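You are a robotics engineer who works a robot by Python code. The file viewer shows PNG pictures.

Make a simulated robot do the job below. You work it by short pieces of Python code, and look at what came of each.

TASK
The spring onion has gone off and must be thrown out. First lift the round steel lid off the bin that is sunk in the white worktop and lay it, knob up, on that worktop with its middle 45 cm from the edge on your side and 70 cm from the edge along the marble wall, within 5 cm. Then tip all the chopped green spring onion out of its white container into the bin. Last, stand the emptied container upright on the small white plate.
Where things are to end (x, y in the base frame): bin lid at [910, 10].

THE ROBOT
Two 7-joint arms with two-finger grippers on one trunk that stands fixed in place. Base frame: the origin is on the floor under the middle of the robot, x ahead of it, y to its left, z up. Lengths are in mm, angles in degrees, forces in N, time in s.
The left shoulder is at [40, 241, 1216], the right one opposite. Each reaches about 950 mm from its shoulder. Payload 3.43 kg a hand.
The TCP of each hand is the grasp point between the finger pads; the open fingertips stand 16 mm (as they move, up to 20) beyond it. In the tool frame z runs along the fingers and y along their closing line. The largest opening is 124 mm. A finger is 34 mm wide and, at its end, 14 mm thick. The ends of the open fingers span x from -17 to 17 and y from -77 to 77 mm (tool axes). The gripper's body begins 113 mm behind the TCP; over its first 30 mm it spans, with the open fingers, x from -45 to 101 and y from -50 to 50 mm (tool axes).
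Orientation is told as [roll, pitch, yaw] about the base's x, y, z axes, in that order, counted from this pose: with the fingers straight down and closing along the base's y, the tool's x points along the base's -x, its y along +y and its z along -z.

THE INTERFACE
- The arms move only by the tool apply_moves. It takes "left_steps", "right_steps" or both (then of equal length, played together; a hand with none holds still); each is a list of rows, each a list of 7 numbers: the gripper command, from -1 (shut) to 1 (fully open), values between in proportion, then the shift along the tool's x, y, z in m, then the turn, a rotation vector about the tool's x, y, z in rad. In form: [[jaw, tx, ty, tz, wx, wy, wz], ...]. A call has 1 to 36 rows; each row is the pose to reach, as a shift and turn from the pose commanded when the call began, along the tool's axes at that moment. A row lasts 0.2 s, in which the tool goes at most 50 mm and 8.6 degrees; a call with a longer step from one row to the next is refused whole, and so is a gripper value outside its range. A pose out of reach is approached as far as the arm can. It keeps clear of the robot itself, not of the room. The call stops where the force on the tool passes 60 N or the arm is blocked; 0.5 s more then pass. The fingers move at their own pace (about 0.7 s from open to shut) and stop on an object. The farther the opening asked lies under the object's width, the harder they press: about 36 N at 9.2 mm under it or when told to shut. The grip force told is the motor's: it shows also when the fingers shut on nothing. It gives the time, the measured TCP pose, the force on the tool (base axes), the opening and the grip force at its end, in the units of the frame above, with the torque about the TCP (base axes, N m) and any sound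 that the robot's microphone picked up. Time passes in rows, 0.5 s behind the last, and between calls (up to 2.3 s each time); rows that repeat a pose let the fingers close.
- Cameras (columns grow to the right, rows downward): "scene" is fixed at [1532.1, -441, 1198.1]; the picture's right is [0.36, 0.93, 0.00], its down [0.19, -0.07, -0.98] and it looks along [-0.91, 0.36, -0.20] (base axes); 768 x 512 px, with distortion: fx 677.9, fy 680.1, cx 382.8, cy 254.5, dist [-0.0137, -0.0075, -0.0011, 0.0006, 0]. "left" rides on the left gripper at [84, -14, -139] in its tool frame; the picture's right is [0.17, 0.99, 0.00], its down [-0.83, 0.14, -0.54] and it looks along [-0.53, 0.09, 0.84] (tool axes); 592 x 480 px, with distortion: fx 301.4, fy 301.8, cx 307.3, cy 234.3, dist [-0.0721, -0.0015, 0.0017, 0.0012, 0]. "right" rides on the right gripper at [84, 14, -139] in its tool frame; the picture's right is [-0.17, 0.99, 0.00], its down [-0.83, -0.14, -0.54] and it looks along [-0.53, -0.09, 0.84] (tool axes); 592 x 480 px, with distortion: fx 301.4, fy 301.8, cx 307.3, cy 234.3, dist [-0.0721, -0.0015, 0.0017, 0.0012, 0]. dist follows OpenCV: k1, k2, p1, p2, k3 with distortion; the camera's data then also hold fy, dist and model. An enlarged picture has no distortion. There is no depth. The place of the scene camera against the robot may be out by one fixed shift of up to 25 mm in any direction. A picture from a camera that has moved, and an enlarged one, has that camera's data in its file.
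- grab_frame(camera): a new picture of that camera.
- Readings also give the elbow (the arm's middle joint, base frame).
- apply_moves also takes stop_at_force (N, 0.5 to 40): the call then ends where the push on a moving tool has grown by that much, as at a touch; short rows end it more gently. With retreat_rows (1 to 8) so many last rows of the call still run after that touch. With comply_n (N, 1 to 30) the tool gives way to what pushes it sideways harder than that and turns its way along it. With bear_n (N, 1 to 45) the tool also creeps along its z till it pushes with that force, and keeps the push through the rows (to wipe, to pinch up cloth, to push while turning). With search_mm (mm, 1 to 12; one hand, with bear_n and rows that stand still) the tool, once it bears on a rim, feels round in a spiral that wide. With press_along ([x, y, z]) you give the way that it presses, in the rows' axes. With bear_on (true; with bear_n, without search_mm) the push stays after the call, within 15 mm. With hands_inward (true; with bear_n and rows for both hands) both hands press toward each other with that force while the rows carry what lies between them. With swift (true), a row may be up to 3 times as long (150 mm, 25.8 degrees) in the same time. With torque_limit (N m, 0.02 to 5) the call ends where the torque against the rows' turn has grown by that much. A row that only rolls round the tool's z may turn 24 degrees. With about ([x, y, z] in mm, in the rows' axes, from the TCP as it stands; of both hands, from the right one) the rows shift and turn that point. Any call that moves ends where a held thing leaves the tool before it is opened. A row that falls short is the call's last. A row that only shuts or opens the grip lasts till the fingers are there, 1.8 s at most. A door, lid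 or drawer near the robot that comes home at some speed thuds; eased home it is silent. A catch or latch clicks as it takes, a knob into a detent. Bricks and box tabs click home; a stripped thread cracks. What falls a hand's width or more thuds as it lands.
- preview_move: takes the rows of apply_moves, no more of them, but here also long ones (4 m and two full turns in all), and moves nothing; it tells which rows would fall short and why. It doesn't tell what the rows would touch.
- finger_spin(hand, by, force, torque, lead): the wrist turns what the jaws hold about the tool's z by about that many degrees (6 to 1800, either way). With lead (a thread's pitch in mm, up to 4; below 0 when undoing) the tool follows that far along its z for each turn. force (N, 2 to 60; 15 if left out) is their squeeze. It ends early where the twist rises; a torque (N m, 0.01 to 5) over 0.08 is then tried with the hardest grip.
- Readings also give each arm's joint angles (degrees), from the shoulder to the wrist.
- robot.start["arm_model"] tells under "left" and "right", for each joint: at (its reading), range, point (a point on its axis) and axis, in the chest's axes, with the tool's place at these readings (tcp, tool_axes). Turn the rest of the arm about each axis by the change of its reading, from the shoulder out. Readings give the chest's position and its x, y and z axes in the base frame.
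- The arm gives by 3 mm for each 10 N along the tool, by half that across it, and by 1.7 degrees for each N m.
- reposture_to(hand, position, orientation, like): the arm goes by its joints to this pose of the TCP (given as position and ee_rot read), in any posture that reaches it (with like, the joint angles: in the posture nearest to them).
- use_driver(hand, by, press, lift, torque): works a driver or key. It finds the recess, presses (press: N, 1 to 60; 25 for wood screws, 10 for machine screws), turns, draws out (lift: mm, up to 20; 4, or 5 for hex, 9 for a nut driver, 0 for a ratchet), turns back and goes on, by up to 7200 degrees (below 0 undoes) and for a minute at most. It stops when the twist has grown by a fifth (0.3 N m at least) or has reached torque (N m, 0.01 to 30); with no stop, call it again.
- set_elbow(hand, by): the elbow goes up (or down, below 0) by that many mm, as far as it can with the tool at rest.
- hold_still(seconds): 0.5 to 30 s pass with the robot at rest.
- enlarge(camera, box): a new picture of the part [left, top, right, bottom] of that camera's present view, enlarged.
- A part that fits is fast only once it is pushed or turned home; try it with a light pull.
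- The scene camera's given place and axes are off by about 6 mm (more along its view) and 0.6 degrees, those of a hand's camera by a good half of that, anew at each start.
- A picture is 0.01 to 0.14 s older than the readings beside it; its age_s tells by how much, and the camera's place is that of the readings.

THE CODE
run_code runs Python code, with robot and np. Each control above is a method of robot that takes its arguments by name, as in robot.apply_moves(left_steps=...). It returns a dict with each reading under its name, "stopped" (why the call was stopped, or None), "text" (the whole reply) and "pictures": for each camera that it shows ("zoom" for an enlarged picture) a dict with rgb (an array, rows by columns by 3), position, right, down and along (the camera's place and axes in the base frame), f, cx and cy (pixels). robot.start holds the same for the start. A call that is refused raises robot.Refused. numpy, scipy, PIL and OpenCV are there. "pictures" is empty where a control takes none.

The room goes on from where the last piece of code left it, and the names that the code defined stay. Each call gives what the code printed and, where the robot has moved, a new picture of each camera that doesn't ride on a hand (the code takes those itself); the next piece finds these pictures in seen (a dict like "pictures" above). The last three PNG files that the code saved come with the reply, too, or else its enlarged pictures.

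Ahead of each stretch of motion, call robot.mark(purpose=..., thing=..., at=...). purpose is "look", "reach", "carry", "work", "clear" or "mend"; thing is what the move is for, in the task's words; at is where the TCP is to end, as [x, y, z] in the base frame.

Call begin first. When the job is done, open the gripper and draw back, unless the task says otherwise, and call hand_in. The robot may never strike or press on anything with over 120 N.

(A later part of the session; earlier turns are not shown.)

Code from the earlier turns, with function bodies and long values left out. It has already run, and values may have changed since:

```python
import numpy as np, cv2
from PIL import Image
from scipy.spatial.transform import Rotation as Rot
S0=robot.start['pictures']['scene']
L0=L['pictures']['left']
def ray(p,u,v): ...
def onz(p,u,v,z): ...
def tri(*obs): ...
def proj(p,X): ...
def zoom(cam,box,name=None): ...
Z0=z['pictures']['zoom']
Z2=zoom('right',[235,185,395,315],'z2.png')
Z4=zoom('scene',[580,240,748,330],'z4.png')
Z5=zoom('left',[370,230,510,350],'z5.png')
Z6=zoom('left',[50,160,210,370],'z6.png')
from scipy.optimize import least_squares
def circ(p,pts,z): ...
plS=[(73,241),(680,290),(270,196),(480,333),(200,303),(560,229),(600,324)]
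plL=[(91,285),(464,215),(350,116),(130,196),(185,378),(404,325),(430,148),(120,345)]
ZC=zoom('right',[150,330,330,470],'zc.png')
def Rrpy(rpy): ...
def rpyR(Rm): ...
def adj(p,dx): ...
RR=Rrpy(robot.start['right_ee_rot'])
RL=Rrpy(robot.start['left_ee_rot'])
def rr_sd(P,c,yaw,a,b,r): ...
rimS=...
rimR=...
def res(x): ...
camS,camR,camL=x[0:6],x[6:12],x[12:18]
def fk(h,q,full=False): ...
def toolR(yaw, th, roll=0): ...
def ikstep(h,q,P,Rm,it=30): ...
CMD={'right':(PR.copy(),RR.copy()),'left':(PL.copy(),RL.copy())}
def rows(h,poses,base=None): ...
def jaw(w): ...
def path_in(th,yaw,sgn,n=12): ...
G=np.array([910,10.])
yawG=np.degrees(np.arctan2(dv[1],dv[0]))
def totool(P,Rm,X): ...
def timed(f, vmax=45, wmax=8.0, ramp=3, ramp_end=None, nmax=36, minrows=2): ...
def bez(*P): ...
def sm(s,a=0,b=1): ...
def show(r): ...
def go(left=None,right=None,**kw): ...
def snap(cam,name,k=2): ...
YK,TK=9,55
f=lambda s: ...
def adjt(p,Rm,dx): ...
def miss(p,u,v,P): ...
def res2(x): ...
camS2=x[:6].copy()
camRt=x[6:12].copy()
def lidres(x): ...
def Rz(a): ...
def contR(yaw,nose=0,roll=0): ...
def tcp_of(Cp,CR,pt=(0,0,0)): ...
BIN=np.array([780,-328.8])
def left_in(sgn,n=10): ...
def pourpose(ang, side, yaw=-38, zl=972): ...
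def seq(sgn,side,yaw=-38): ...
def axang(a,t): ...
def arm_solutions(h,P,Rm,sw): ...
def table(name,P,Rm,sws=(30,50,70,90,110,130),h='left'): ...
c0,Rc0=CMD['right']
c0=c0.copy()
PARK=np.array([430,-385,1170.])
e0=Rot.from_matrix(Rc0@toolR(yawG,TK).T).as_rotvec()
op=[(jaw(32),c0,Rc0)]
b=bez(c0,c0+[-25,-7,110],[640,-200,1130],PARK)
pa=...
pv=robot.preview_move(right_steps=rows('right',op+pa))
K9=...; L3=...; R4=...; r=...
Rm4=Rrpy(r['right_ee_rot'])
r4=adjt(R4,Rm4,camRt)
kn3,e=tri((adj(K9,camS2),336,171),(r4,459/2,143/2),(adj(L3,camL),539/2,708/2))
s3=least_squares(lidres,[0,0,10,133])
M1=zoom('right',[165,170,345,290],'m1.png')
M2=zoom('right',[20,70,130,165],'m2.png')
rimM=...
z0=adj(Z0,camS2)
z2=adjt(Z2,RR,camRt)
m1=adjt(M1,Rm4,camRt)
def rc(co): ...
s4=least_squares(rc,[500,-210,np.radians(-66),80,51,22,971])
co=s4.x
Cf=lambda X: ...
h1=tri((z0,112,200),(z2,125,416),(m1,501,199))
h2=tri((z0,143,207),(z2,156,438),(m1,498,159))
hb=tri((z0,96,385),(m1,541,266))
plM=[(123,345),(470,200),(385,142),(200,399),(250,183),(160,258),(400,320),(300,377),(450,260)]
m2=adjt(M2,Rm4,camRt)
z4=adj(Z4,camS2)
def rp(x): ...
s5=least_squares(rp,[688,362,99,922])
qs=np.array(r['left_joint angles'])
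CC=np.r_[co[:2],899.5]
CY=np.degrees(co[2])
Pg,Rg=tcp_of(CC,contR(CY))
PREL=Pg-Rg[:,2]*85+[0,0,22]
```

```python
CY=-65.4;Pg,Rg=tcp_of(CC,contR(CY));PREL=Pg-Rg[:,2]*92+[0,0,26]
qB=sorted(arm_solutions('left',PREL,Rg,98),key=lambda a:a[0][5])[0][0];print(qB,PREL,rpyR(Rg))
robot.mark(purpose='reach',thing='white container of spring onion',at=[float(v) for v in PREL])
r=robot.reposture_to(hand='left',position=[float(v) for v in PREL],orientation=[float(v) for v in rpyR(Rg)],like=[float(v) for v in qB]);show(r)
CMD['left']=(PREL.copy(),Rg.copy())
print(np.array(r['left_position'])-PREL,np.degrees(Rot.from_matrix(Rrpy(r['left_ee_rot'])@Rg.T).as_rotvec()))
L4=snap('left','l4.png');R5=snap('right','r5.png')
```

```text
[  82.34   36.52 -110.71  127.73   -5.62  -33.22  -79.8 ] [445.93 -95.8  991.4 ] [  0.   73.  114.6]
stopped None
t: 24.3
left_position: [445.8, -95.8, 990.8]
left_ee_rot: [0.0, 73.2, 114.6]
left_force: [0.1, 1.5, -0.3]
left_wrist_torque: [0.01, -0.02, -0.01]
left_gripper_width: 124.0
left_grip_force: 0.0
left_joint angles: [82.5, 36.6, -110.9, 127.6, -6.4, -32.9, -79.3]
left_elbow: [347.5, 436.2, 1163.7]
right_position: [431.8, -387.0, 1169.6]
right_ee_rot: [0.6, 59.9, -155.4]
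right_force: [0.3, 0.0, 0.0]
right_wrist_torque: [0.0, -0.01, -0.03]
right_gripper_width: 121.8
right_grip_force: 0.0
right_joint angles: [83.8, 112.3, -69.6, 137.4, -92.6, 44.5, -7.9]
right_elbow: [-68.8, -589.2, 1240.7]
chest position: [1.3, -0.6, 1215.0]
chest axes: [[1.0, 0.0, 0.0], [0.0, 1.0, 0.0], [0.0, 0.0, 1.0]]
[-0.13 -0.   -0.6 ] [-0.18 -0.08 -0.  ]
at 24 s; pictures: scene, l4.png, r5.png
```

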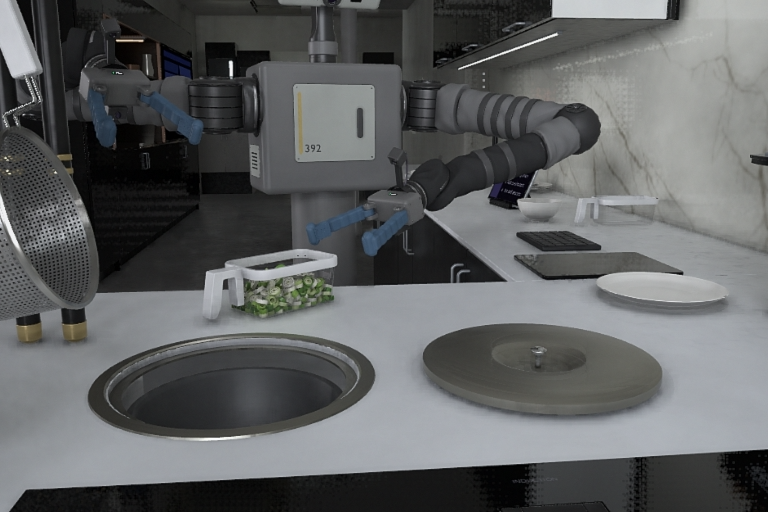

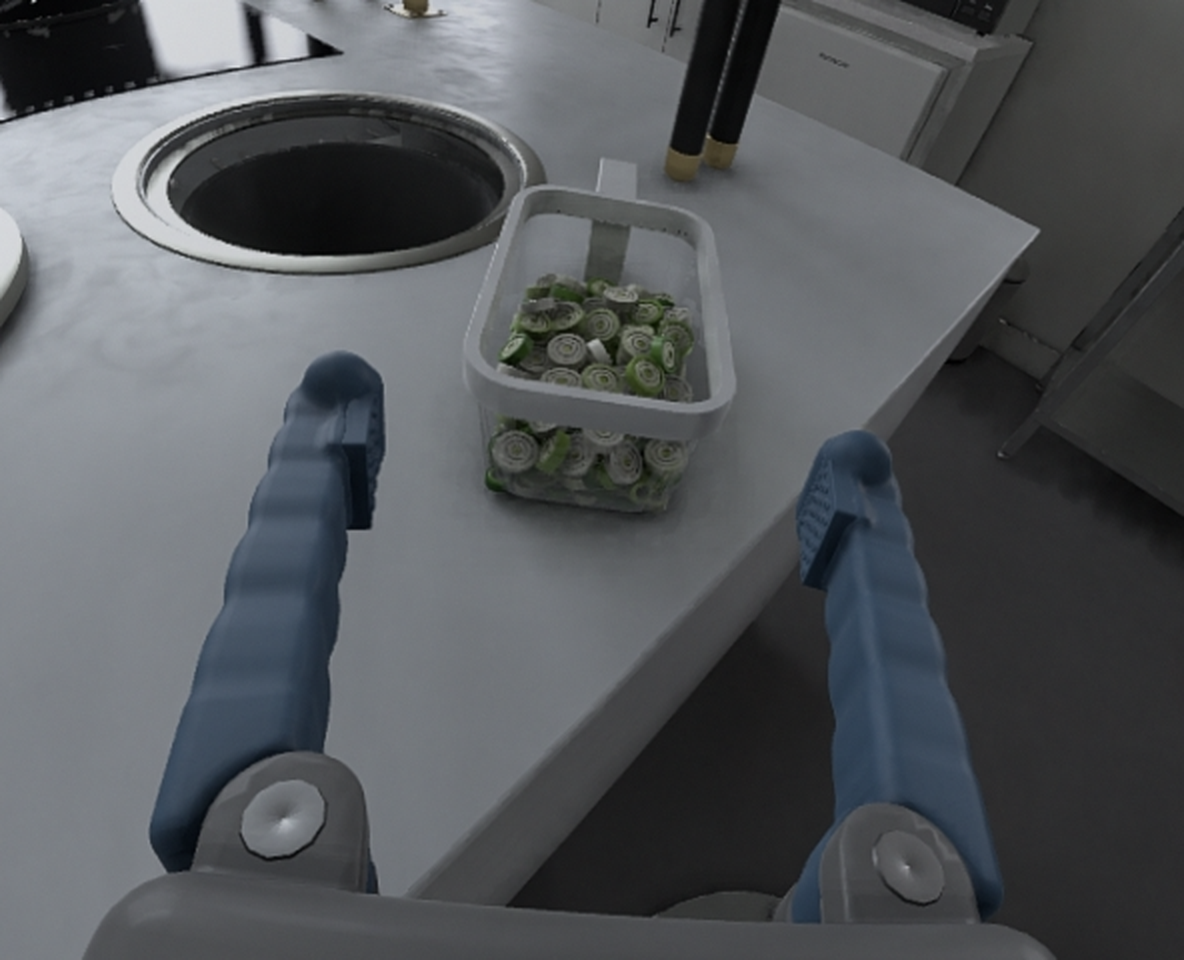

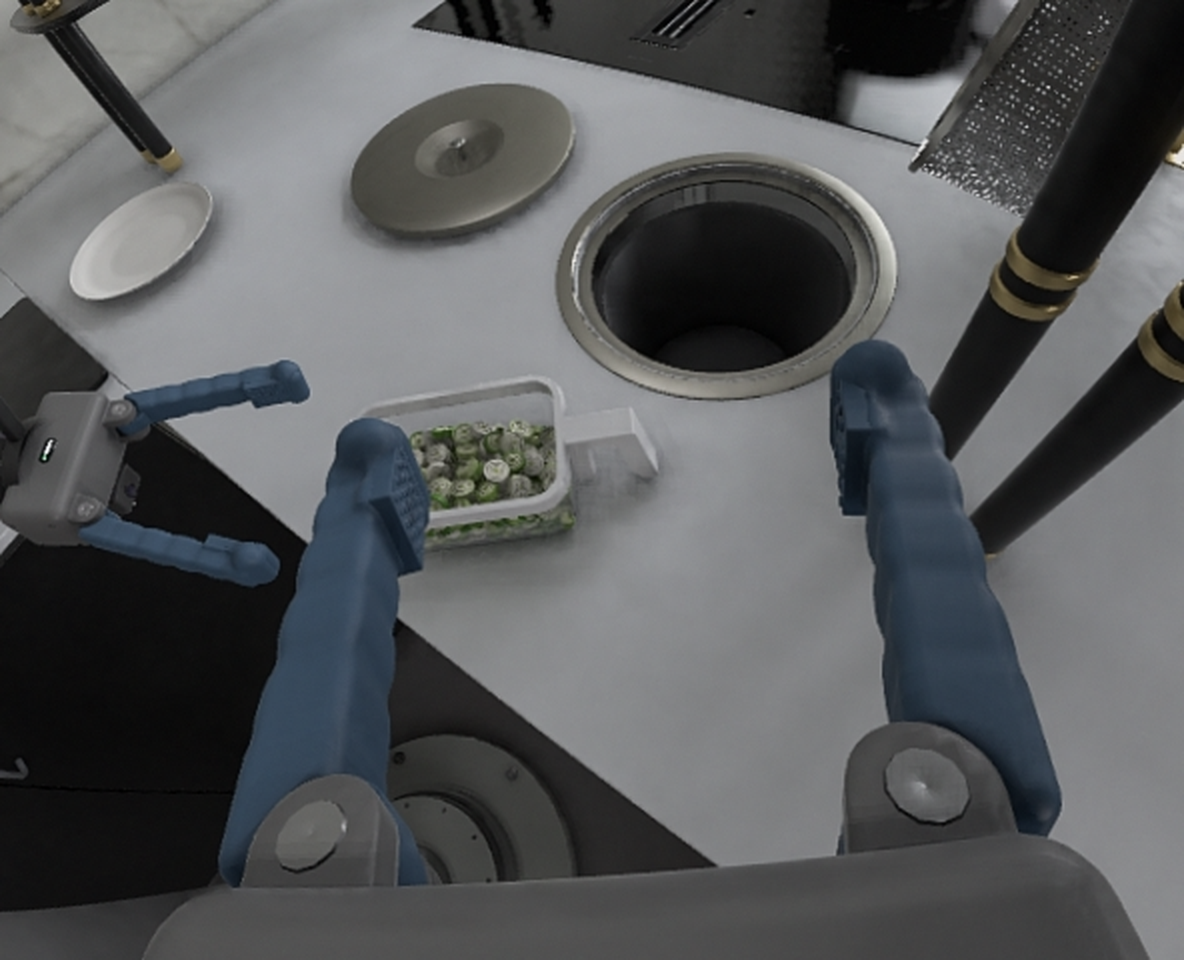

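```python
def outline(c,yaw,a,b,rad,z):
    P=[]
    for k,(sx,sy) in enumerate([(1,1),(-1,1),(-1,-1),(1,-1)]):
        for t in np.radians(np.linspace(0,90,7)+90*k): P.append([sx*(a-rad)+rad*np.cos(t),sy*(b-rad)+rad*np.sin(t),0])
    return np.array(P)@Rz(yaw).T+np.r_[c[:2],z]
N1=zoom('left',[210,65,400,270])
im=N1['rgb'].copy();im=cv2.resize(im,None,fx=2,fy=2,interpolation=cv2.INTER_CUBIC)
for zz,a_,b_,ra in((971.4,81.5,51.6,24),(900,73,43,10)):
    cv2.polylines(im,[np.int32(proj(N1,outline(CC,CY,a_,b_,ra,zz))*2)],True,(255,0,0),1)
Image.fromarray(im).save('n1.png')
V1=zoom('right',[420,0,592,140],'v1.png');V2=zoom('scene',[0,100,200,350],'v2.png')
print('sieve',tri((adj(S0,camS2),99,270),(adjt(ZC,RR,camRt),354,275)),tri((adj(S0,camS2),99,270),(L0,51.5,362)))
print('sieve low',tri((adj(S0,camS2),78,309),(adjt(ZC,RR,camRt),338,234),(r4,458,85)))
```

```text
sieve (array([ 800.1, -461.2, 1036.4]), [2.0, 2.0]) (array([ 807.8, -461.2, 1037.6]), [2.1, 2.1])
sieve low (array([ 804.9, -479.9, 1000.2]), [5.1, 2.0, 5.7])
at 24 s; pictures: n1.png, v1.png, v2.png
```

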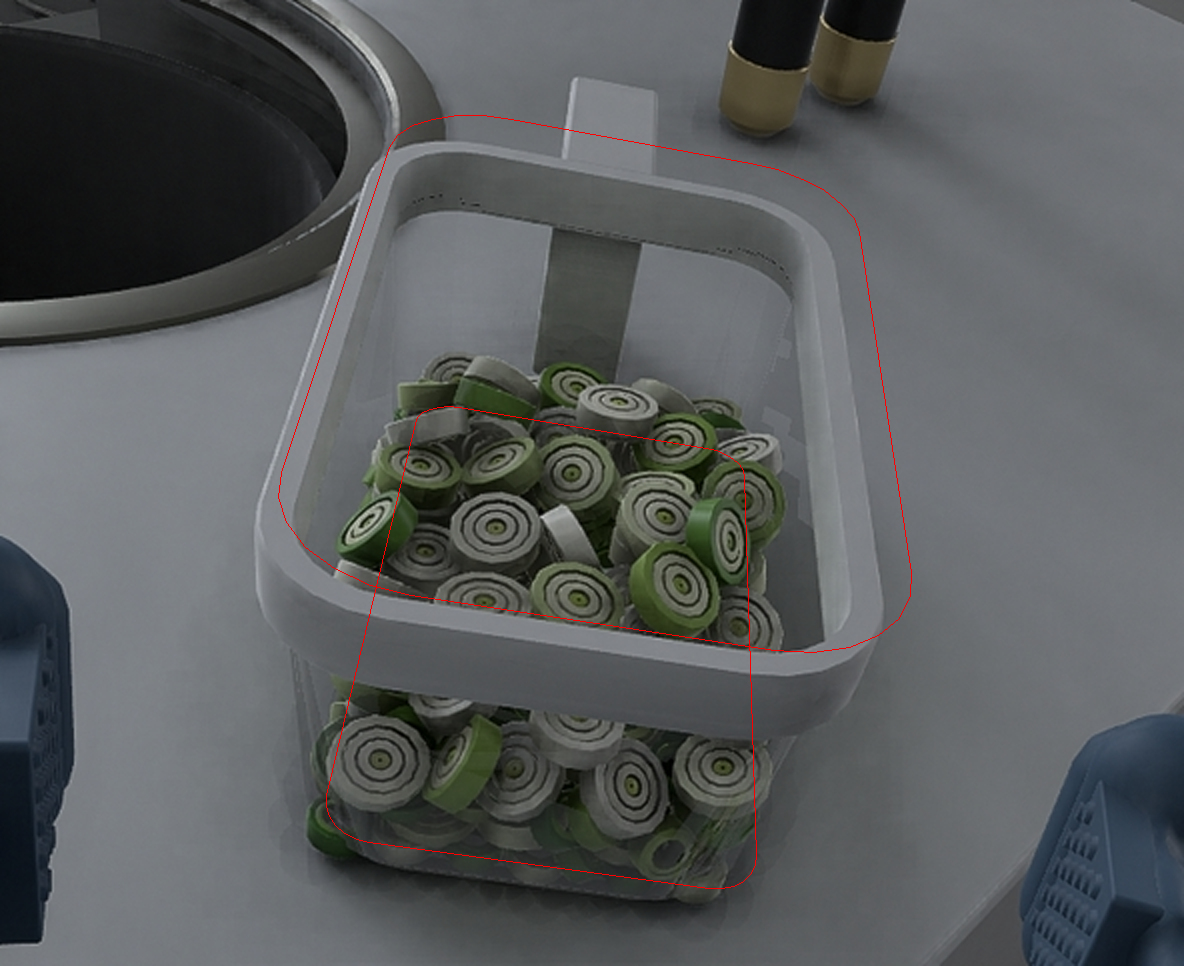

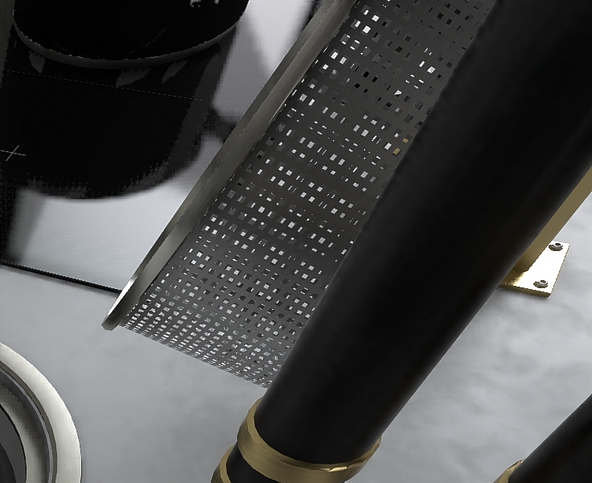

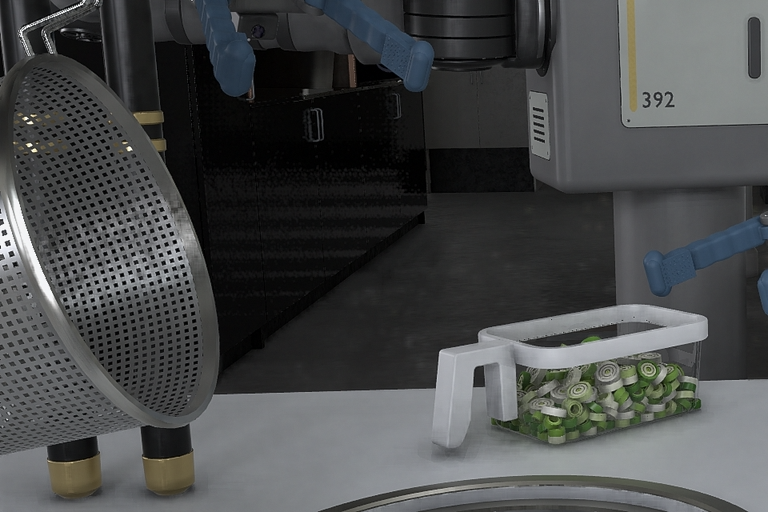

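```python
sv=[(adj(V2,camS2),[(48,54),(5,90),(0,215),(75,372),(130,418),(175,430),(210,400),(219,340),(202,250),(162,160),(100,78)]),
    (adjt(ZC,RR,camRt),[(335,232),(350,245),(354,280),(348,335),(300,251),(275,292),(244,365)]),
    (adjt(V1,Rm4,camRt),[(104,325),(135,277),(200,180),(270,85),(330,0)]),
    (adj(L0,camL),[(51.5,365),(43,349),(25,352),(1,376),(41,394),(15,419)])]
def sieve_pts(x,n=720):
    nn=np.array([np.cos(x[4])*np.cos(x[3]),np.cos(x[4])*np.sin(x[3]),np.sin(x[4])]);e1=np.cross(nn,[0,0,1]);e1/=np.linalg.norm(e1);e2=np.cross(e1,nn)
    t=np.linspace(0,2*np.pi,n)[:,None];return x[:3]+x[5]*(np.cos(t)*e1+np.sin(t)*e2),nn
rays_=[ray(q,u,v) for q,pp in sv for u,v in pp]
def rs(x):
    C,_=sieve_pts(x,3000);out=[]
    for o,d in rays_:
        e=C-o;out.append(np.linalg.norm(e-np.outer(e@d,d),axis=1).min())
    return out
best=min((least_squares(rs,[xx,-510,1100,np.radians(a),0.4,100],diff_step=1e-3,loss='soft_l1',f_scale=2) for xx in(820,860) for a in(60,80)),key=lambda s:s.cost)
SV=best.x;SC,SN=sieve_pts(SV);print(SV,np.degrees(SV[3:5]),np.round(best.fun,1));print(SC[::45].round(0))
F4=zoom('left',[135,170,235,280],'f4.png');F5=zoom('left',[370,205,470,305],'f5.png')
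```

```text
[ 815.74 -500.53 1092.57    1.29    0.28   90.65] [73.65 16.22] [ 0.7  1.1  2.6  2.3  0.3  1.6  0.1  1.   1.2  0.6  0.8  0.6  0.2  0.6  1.6  4.9  4.1  2.7  1.6  0.   0.7  0.3  0.1  2.2  1.2  2.1 13.1  2.5  0.6]
[[ 903. -526. 1093.]
 [ 893. -533. 1126.]
 [ 872. -536. 1154.]
 [ 842. -533. 1173.]
 [ 808. -525. 1180.]
 [ 776. -513. 1173.]
 [ 749. -500. 1154.]
 [ 733. -486. 1126.]
 [ 729. -475. 1092.]
 [ 738. -468. 1059.]
 [ 760. -465. 1031.]
 [ 790. -468. 1012.]
 [ 823. -476. 1006.]
 [ 856. -488. 1012.]
 [ 883. -502. 1032.]
 [ 899. -515. 1060.]]
at 24 s; pictures: f4.png, f5.png
```

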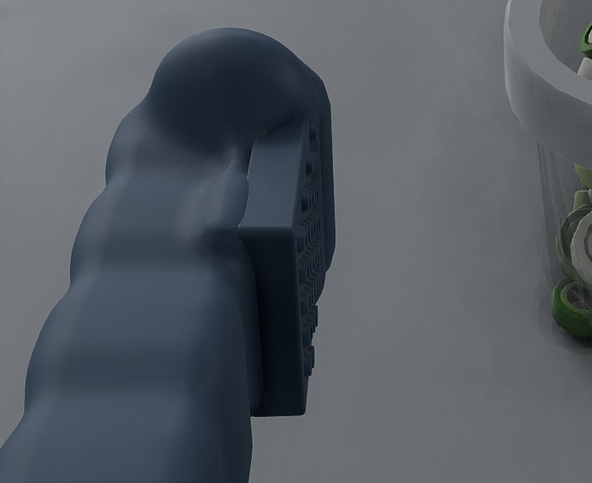

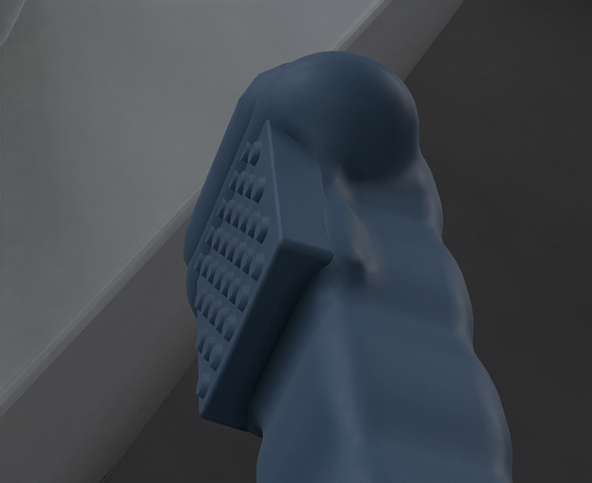

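```python
PL4=np.array(r['left_position']);RL4=Rrpy(r['left_ee_rot']);qL=np.array(r['left_joint angles'])
def resL(x):
    c=x[:6];a,b,cc,b2,c2=x[6:11];T=lambda v:PL4+RL4@np.array(v);f4=adjt(F4,RL4,c);f5=adjt(F5,RL4,c);l4=adjt(L4,RL4,c);l0=adjt(Z6,RL,c);n1=adjt(N1,RL4,c)
    o=[c[:3]/2.5,c[3:]/0.3,[(a-12.3)/0.4,(cc+20.5)/2]]
    for p,u,v,P in[(f4,293,230,[a,-b,cc]),(f4,304,414,[-a,-b,cc]),(f4,305,117,[a,-b2,c2]),(f5,282,241,[a,b,cc]),(f5,200,415,[-a,b,cc]),(f5,267,120,[a,b2,c2])]:o.append(miss(p,u,v,T(P))/0.4)
    o+=[miss(n1,656/2,91/2,h1[0])/1.2,miss(n1,572/2,77/2,h2[0])/1.2,miss(l0,170,200,h1[0])/2,miss(l0,189,218,h2[0])/2]
    o.append(rr_sd(np.array([onz(n1,u/2,v/2,x[16]) for u,v in rimN]),x[11:13],x[13],x[14],x[15],x[17])/0.7)
    o.append((x[11:13]-CC[:2])/2.5);o.append([(x[16]-971.2)/1])
    return np.concatenate([np.ravel(v) for v in o])
rimN=[(256,515),(290,415),(330,290),(372,180),(410,146),(460,141),(560,158),(660,176),(760,198),(815,228),(838,280),(860,440),(882,600),(870,650),(830,672),(770,675),(650,657),(500,635),(380,615),(310,590),(270,555)]
s6=least_squares(resL,np.r_[np.zeros(6),12.3,60,-20,65,4,co[:5],971,22]);x=s6.x;print(s6.cost,x[:6],x[6:11],x[11:13],np.degrees(x[13]),x[14:])
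camLt=x[:6].copy()
def pour(ang,yaw,nose,along,lat,zl):
    CR=contR(yaw,nose,ang);L=np.r_[BIN,zl]+Rz(yaw)@np.array([along,lat,0]);return tcp_of(L,CR,[0,-47,72.])
for a,yw,nz in[(45,-44,4),(90,-48,8),(120,-50,8),(150,-52,10),(170,-52,12)]:
    table('pour %d'%a,*pour(a,yw,nz,-10,25,965),sws=(70,90,110))
```

```text
7.221995219345913 [ 2.87  1.34  2.79 -0.35  0.39 -0.23] [ 12.04  54.41 -21.34  61.17   3.27] [ 499.65 -212.46] -65.4679893832629 [ 79.89  50.71 971.35  22.41]
pour 45 [ 801. -236.  978.]
   70 [ 70. -14. -80.  36.] A [177.  23.  14.] B [   9.  -23. -154.] elbow [ 368.  122. 1100.]
   90 [ 76. -14. -98.  36.] A [178.  23.  34.] B [  10.  -23. -135.] elbow [ 377.  122. 1126.]
   110 [  81.  -16. -115.   36.] A [179.  22.  53.] B [  10.  -22. -116.] elbow [ 380.  114. 1152.]
pour 90 [ 794. -258. 1017.]
   70 [ 70. -16. -81.  38.] A [154.  26. -10.] B [ -13.  -26. -177.] elbow [ 365.  112. 1101.]
   90 [ 76. -16. -98.  38.] A [157.  28.   6.] B [  -9.  -28. -160.] elbow [ 374.  113. 1129.]
   110 [  82.  -17. -116.   38.] A [161.  30.  21.] B [  -4.  -30. -144.] elbow [ 377.  105. 1156.]
pour 120 [ 776. -278. 1027.]
   70 [ 67. -16. -82.  37.] A [123.  24.  -9.] B [ -45.  -24. -177.] elbow [ 360.  110. 1089.]
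   90 [  74.  -16. -100.   37.] A [130.  30.   1.] B [ -35.  -30. -164.] elbow [ 369.  110. 1115.]
   110 [  80.  -18. -117.   37.] A [137.  34.  11.] B [ -25.  -34. -151.] elbow [ 373.  101. 1142.]
pour 150 [ 756. -297. 1023.]
   70 [ 66. -16. -83.  34.] A [87. 21. -2.] B [ -82.  -21. -172.] elbow [ 355.  108. 1081.]
   90 [  72.  -17. -101.   34.] A [101.  28.  -1.] B [ -64.  -28. -167.] elbow [ 364.  107. 1104.]
   110 [  77.  -18. -118.   34.] A [114.  34.   3.] B [ -49.  -34. -159.] elbow [ 368.   99. 1128.]
pour 170 [ 743. -306. 1013.]
   70 [ 65. -17. -83.  32.] A [63. 20.  2.] B [-107.  -20. -168.] elbow [ 353.  106. 1078.]
   90 [  71.  -17. -101.   32.] A [83. 27. -2.] B [ -83.  -27. -169.] elbow [ 362.  105. 1099.]
   110 [  76.  -19. -119.   32.] A [99. 33. -2.] B [ -64.  -33. -165.] elbow [ 365.   98. 1120.]
at 24 s; pictures: none, as the robot has not moved
```

```python
CC=np.array([499.6,-212.4,899.5]);CY=-65.5;PLATE=np.array([687.5,359,912.])
Pg,Rg=tcp_of(CC,contR(CY))
def mk(yaws,noses,along=-10,lat=(25,25,28,34,40),zl=(975,962,962,965,968),angs=(45,90,120,150,170),pyaw=0):
    p=[(1,Pg,Rg),(0,*tcp_of(CC+[5,0,45],contR(CY))),(0,*tcp_of([620,-230,960],contR(-52,0,10)))]
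    ps=[pour(a,y,n,along,l,z_) for a,y,n,l,z_ in zip(angs,yaws,noses,lat,zl)]
    p+=[(0,*q) for q in ps]+[(0,*q) for q in ps[::-1][1:-1]]
    p+=[(0,*tcp_of([790,-170,985],contR(-38,3,45))),(0,*tcp_of([750,30,985],contR(-22+pyaw/3,0,10))),(0,*tcp_of([700,250,975],contR(-6+pyaw*0.8))),(0,*tcp_of(PLATE+[0,0,25],contR(pyaw))),(0,*tcp_of(PLATE,contR(pyaw)))]
    return p
for yaws,noses in[((-44,-48,-50,-52,-52),(4,8,8,10,12)),((-46,-50,-52,-55,-56),(2,5,6,10,12)),((-42,-44,-46,-48,-48),(2,5,6,8,10)),((-48,-52,-55,-58,-60),(2,5,8,12,15))]:
    print(yaws,robot.preview_move(left_steps=rows('left',mk(yaws,noses)))['text'])
```

```text
(-44, -48, -50, -52, -52) every row is in reach
(-46, -50, -52, -55, -56) every row is in reach
(-42, -44, -46, -48, -48) every row is in reach
(-48, -52, -55, -58, -60) left hand would fall short: row 8 (row 8: joint 2 at its end (1 is at the shoulder); short by 3.0 mm and 5.0 degrees; another posture of the arm reaches the last pose)
at 24 s; pictures: scene
```

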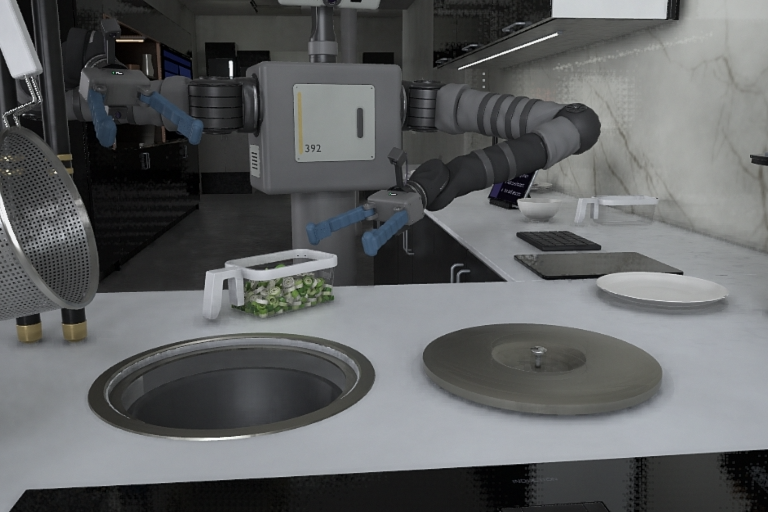

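```python
TC=76;T_in_C=np.array([-29,0,33.5]);R_in_C=toolR(0,TC)
Pg,Rg=tcp_of(CC,contR(CY));c0,Rc0=CMD['left'];c0=c0.copy()
pv=robot.preview_move(left_steps=rows('left',mk((-44,-47,-49,-51,-51),(3,6,7,9,11))));print(pv['text'])
W=lambda a,z_:CC+contR(CY)@np.array([a,0,z_])
b=bez(c0,W(-112,37),Pg+[0,0,0.5])
pa=timed(lambda s:(1,b(s),toolR(-65.4-0.1*s,73+(TC-73)*sm(s,0,0.6))),vmax=22,ramp=2,ramp_end=3)
pa+=[pa[-1],(-1,pa[-1][1],Rg)];print(len(pa))
if 'every row' in pv['text']:
    robot.mark(purpose='reach',thing='white container of spring onion',at=[float(v) for v in Pg])
    r=go(left=pa)
    L5=snap('left','l5.png');G1=zoom('scene',[190,200,430,340],'g1.png');G2=zoom('right',[100,160,340,320],'g2.png')
```

```text
every row is in reach
11
left pos err [-0.17  0.61  1.  ] rot err [-0.01  0.02 -0.1 ]
stopped None
t: 27.6
left_position: [487.4, -185.4, 934.5]
left_ee_rot: [0.1, 76.0, 114.5]
left_force: [1.0, 1.7, -0.4]
left_mean force: [-0.04, 0.03, 0.16]
left_wrist_torque: [-0.01, 0.11, 0.0]
left_gripper_width: 102.2
left_grip_force: 35.5
left_joint angles: [70.5, 21.9, -105.1, 107.6, -16.0, -28.9, -77.6]
left_elbow: [367.9, 351.1, 1090.9]
right_position: [431.8, -387.1, 1169.6]
right_ee_rot: [0.6, 59.9, -155.4]
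right_force: [0.6, -0.1, -0.5]
right_mean force: [-0.07, -0.16, -0.17]
right_wrist_torque: [0.0, 0.02, -0.01]
right_gripper_width: 121.8
right_grip_force: 0.0
right_joint angles: [83.8, 112.3, -69.6, 137.4, -92.6, 44.5, -7.9]
right_elbow: [-68.8, -589.2, 1240.7]
left joints allow a turn about the tool's z of: [160.0, -300.0]
chest position: [1.3, -0.6, 1215.0]
chest axes: [[1.0, 0.0, 0.0], [0.0, 1.0, 0.0], [0.0, 0.0, 1.0]]
at 28 s; pictures: scene, l5.png, g1.png, g2.png
```

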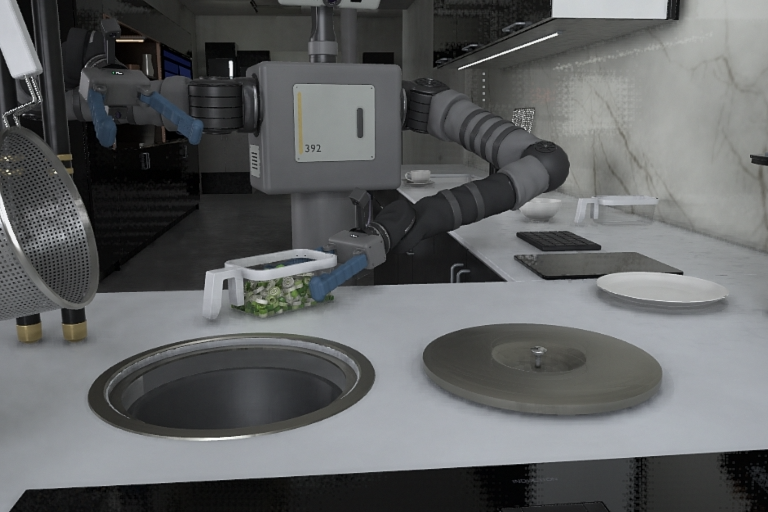

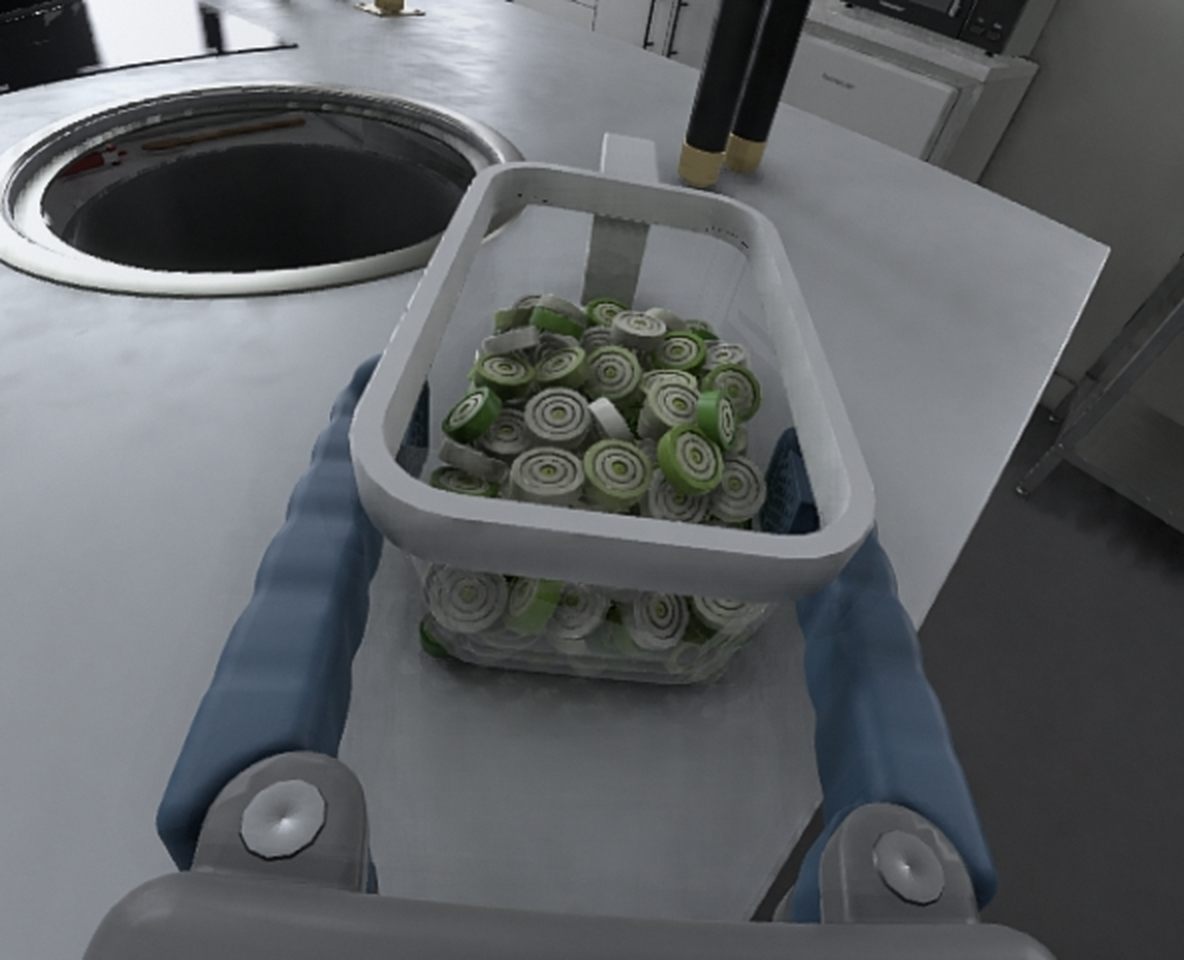

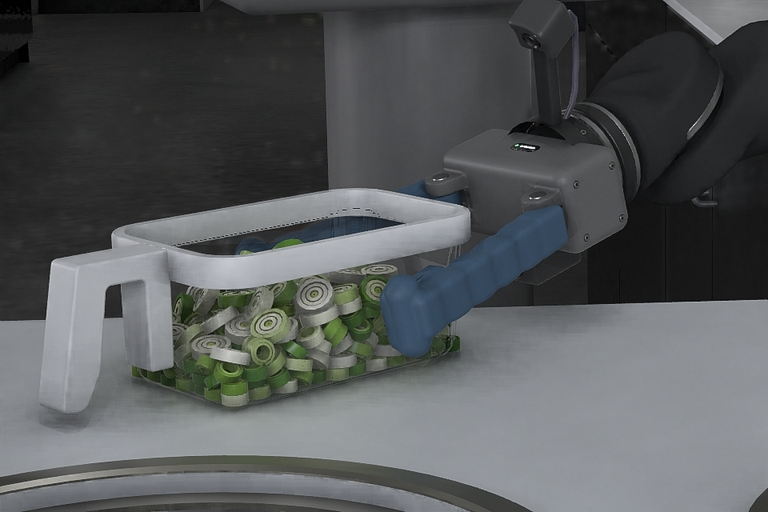

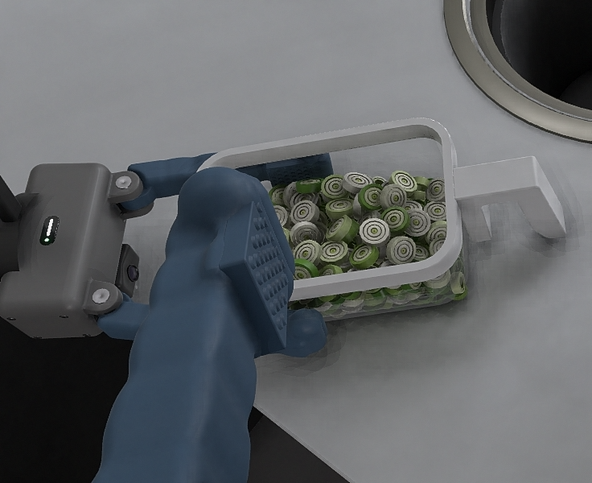

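```python
c0=CMD['left'][0].copy();LIFT=c0+[8,0,36]
b=bez(c0,c0+[0,0,22],LIFT)
pa=timed(lambda s:(-1,b(s),Rg),vmax=12,ramp=2,ramp_end=2);print(len(pa))
robot.mark(purpose='carry',thing='white container of spring onion',at=[float(v) for v in pour(45,-44,3,-10,25,975)[0]])
r=go(left=pa)
L6=snap('left','l6.png');G3=zoom('scene',[190,200,430,340],'g3.png')
Image.fromarray(cv2.resize(cv2.addWeighted(L5['rgb'],0.5,L6['rgb'],0.5,0),None,fx=2,fy=2)).save('blend.png')
```

```text
6
left pos err [ 0.23  0.51 -0.2 ] rot err [ 0.16  0.13 -0.09]
stopped None
t: 29.4
left_position: [495.8, -185.5, 969.3]
left_ee_rot: [0.2, 75.8, 114.6]
left_force: [0.3, 0.0, -2.8]
left_wrist_torque: [0.05, 0.01, 0.02]
left_gripper_width: 102.2
left_grip_force: 36.1
left_joint angles: [76.4, 21.9, -105.9, 109.7, -10.1, -29.7, -77.5]
left_elbow: [378.6, 351.5, 1126.5]
right_position: [431.9, -387.1, 1169.5]
right_ee_rot: [0.6, 59.9, -155.4]
right_force: [0.1, -0.3, -0.5]
right_wrist_torque: [-0.01, 0.01, -0.02]
right_gripper_width: 121.8
right_grip_force: 0.0
right_joint angles: [83.8, 112.3, -69.6, 137.4, -92.6, 44.5, -7.9]
right_elbow: [-68.8, -589.2, 1240.7]
left joints allow a turn about the tool's z of: [160.0, -300.0]
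chest position: [1.4, -0.6, 1215.0]
chest axes: [[1.0, 0.0, -0.0001], [0.0, 1.0, 0.0], [0.0001, 0.0, 1.0]]
at 29 s; pictures: scene, l6.png, g3.png, blend.png
```

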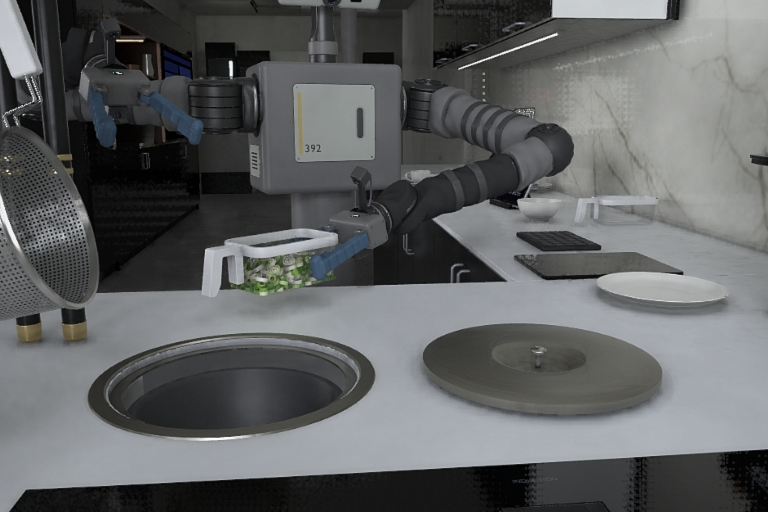

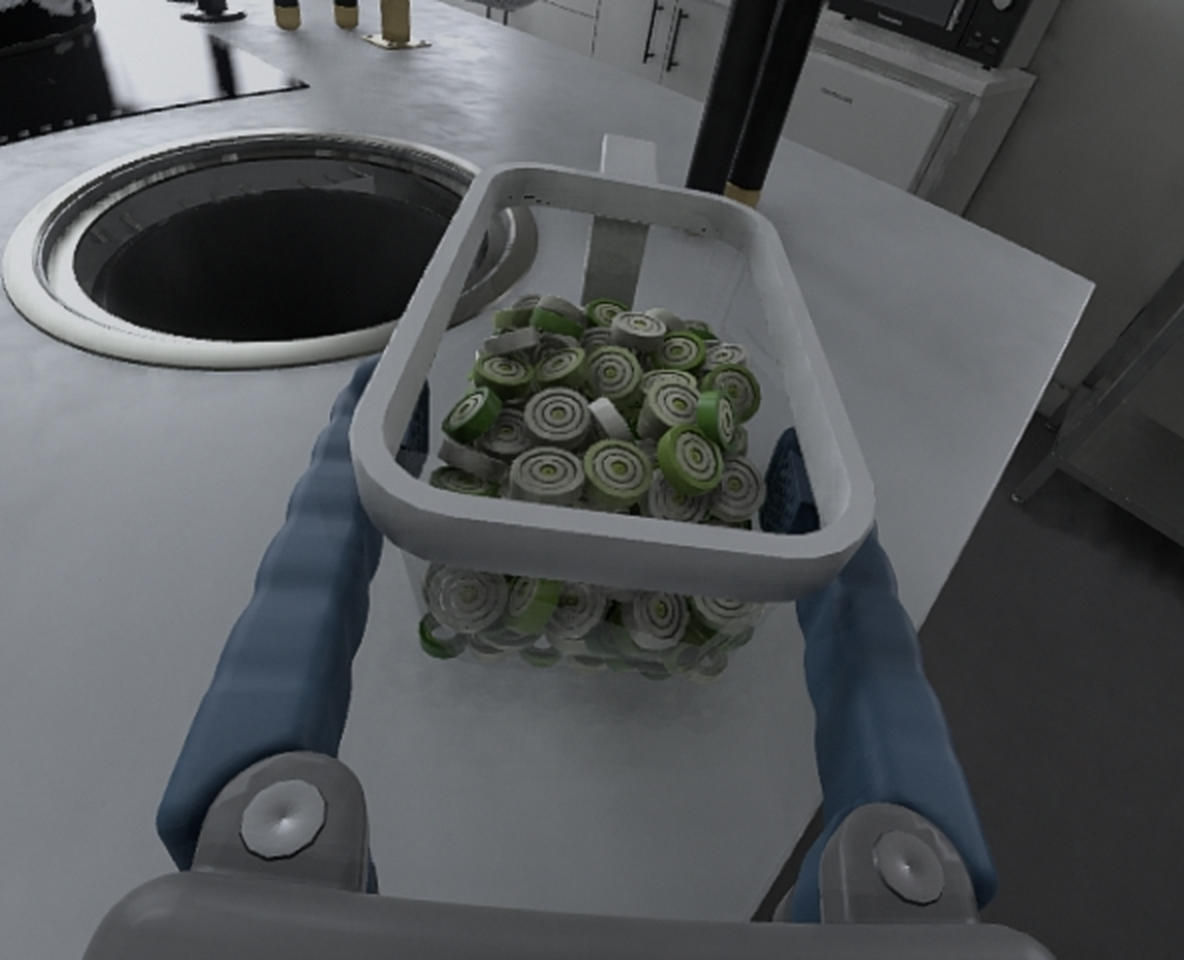

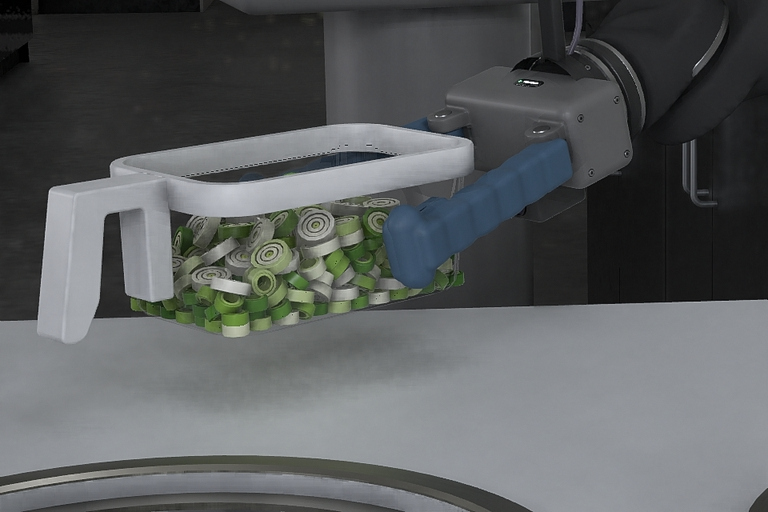

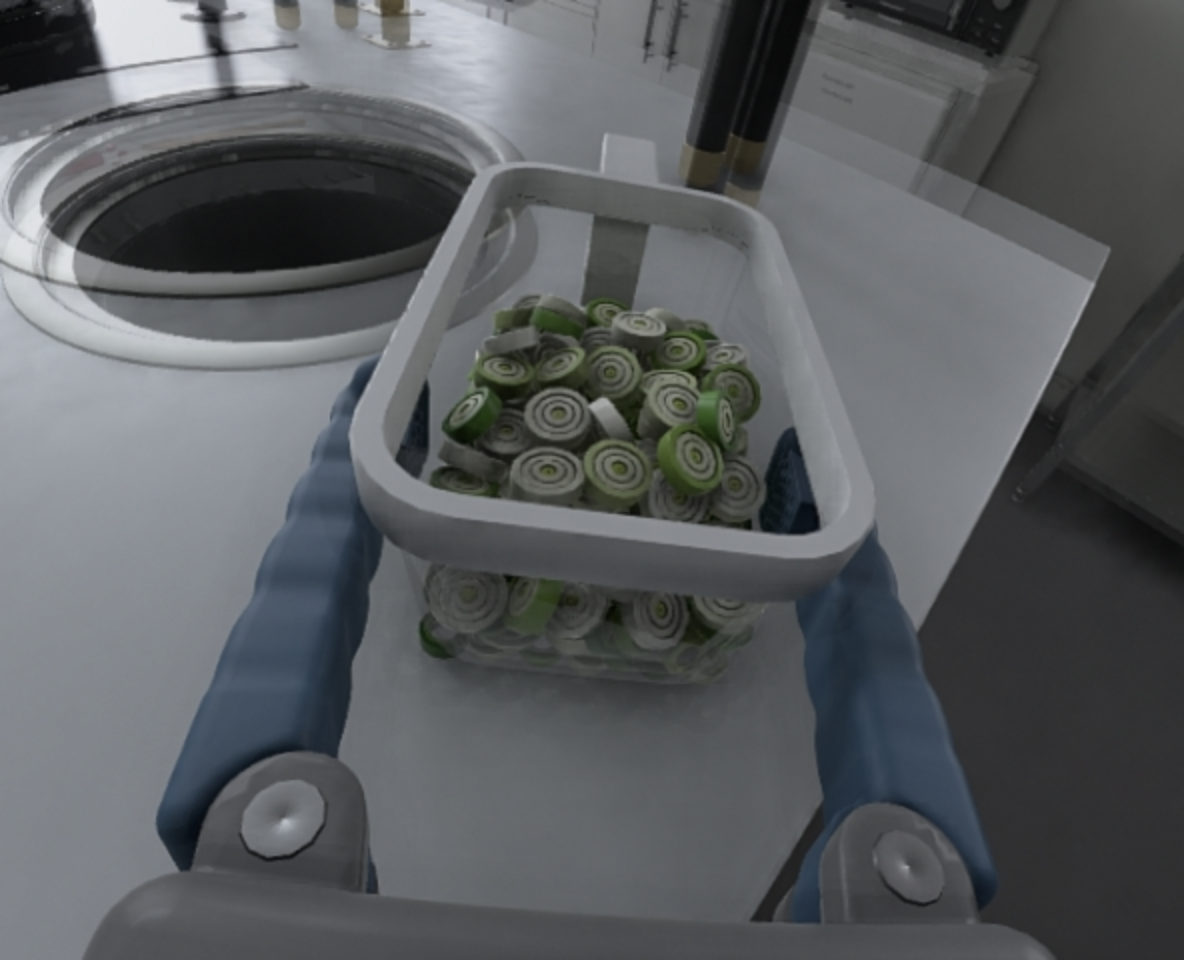

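```python
from scipy.interpolate import PchipInterpolator as PC
KA=[38,60,90,120,150,170]
SCH=PC(KA,np.array([[-44,3,-8,28,979],[-45,4,-8,28,966],[-47,6,-8,28,956],[-49,8,-10,32,959],[-50,11,-12,42,980],[-50,14,-14,50,996]],float))
def pp_(a): return pour(a,*SCH(a))
import itertools
def boxpts(xr,yr,zr,n=5): return np.array(list(itertools.product(*[np.linspace(*v,n) for v in(xr,yr,zr)])))
CP=np.r_[boxpts((-80,80),(-51,51),(60,72),7),boxpts((-74,74),(-45,45),(0,60),7),boxpts((80,139),(-10,12),(5,72))]
HP=np.r_[boxpts((-17,17),(-70,70),(-113,20)),boxpts((-28,28),(-58,58),(-170,-113)),boxpts((-46,0),(-22,22),(-145,-113)),boxpts((0,115),(-32,18),(-170,-115))]
def clear(P,Rm):
    CR=Rm@R_in_C.T;Cw=(CP-T_in_C)@CR.T+P;Hw=HP@Rm.T+P;A=np.r_[Cw,Hw]
    e=A-SV[:3];h=e@SN;rad=np.linalg.norm(e-np.outer(h,SN),axis=1)
    ds=np.hypot(np.maximum(h-3,0),np.maximum(rad-SV[5],0)).min()
    Wz=(P-245*Rm[:,2])[2]
    return 'sieve %.0f contz %.0f handz %.0f wristz %.0f'%(ds,Cw[:,2].min()-900,Hw[:,2].min()-900,Wz-900)
for a in(38,50,60,75,90,105,120,135,150,160,170):print(a,pp_(a)[0].round(0),clear(*pp_(a)))
c0=CMD['left'][0].copy();P40,R40=pp_(38)
b=bez(c0,c0+[70,5,22],P40+[-70,12,14],P40)
def fc(s): return (-1,b(s),contR(CY+(-44-CY)*sm(s,0,0.9),3*sm(s,0.4,1),38*np.clip((s-0.45)/0.55,0,1)**1.6)@R_in_C)
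carry=timed(fc,vmax=32,wmax=6,ramp=3,ramp_end=2);print(len(carry))
for j,P,Rm in carry[::2]:print(P.round(0),clear(P,Rm))
pv=robot.preview_move(left_steps=rows('left',carry+[(-1,*pp_(a)) for a in range(50,171,10)]));print(pv['text'])
if 'every row' in pv['text']:
    robot.mark(purpose='carry',thing='white container of spring onion',at=[float(v) for v in P40])
    r=go(left=carry)
    L7=snap('left','l7.png');G4=zoom('scene',[40,200,420,450],'g4.png');R6=snap('right','r6.png')
```

```text
38 [ 815. -239.  979.] sieve 120 contz 20 handz 18 wristz 138
50 [ 816. -241.  984.] sieve 116 contz 22 handz 16 wristz 137
60 [ 815. -244.  989.] sieve 111 contz 27 handz 17 wristz 136
75 [ 812. -251.  997.] sieve 101 contz 36 handz 23 wristz 133
90 [ 807. -260. 1006.] sieve 85 contz 44 handz 34 wristz 131
105 [ 800. -270. 1015.] sieve 71 contz 43 handz 42 wristz 129
120 [ 792. -278. 1022.] sieve 61 contz 44 handz 50 wristz 126
135 [ 784. -286. 1032.] sieve 55 contz 52 handz 35 wristz 129
150 [ 777. -293. 1041.] sieve 51 contz 63 handz 29 wristz 136
160 [ 772. -296. 1045.] sieve 52 contz 69 handz 28 wristz 142
170 [ 768. -298. 1048.] sieve 53 contz 69 handz 32 wristz 149
15
[ 503. -186.  972.] sieve 209 contz 38 handz 50 wristz 131
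[ 541. -188.  979.] sieve 179 contz 46 handz 58 wristz 138
[ 601. -196.  985.] sieve 138 contz 52 handz 64 wristz 145
[ 662. -208.  988.] sieve 115 contz 53 handz 65 wristz 148
[ 722. -220.  988.] sieve 116 contz 45 handz 55 wristz 152
[ 770. -230.  985.] sieve 117 contz 33 handz 40 wristz 150
[ 803. -237.  981.] sieve 117 contz 24 handz 25 wristz 143
[ 815. -239.  979.] sieve 120 contz 20 handz 18 wristz 138
every row is in reach
left pos err [-0.9   0.64 -1.72] rot err [-0.11  0.09 -0.1 ]
stopped None
t: 32.9
left_position: [814.1, -238.6, 977.4]
left_ee_rot: [-68.5, 48.8, 71.2]
left_force: [0.1, 0.4, -3.9]
left_wrist_torque: [0.07, 0.08, 0.0]
left_gripper_width: 102.2
left_grip_force: 35.7
left_joint angles: [79.0, -19.9, -118.7, 23.2, -14.6, -10.1, -88.3]
left_elbow: [367.7, 88.7, 1136.7]
right_position: [432.2, -387.1, 1169.4]
right_ee_rot: [0.6, 59.9, -155.4]
right_force: [0.6, 0.0, 0.0]
right_wrist_torque: [0.0, -0.02, 0.02]
right_gripper_width: 121.8
right_grip_force: 0.1
right_joint angles: [83.7, 112.3, -69.6, 137.3, -92.6, 44.5, -7.9]
right_elbow: [-68.8, -589.2, 1240.7]
left joints allow a turn about the tool's z of: [120.0, -170.0]
chest position: [1.5, -0.7, 1215.0]
chest axes: [[1.0, 0.0, -0.0001], [0.0, 1.0, 0.0001], [0.0001, -0.0001, 1.0]]
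at 33 s; pictures: scene, l7.png, g4.png, r6.png
```

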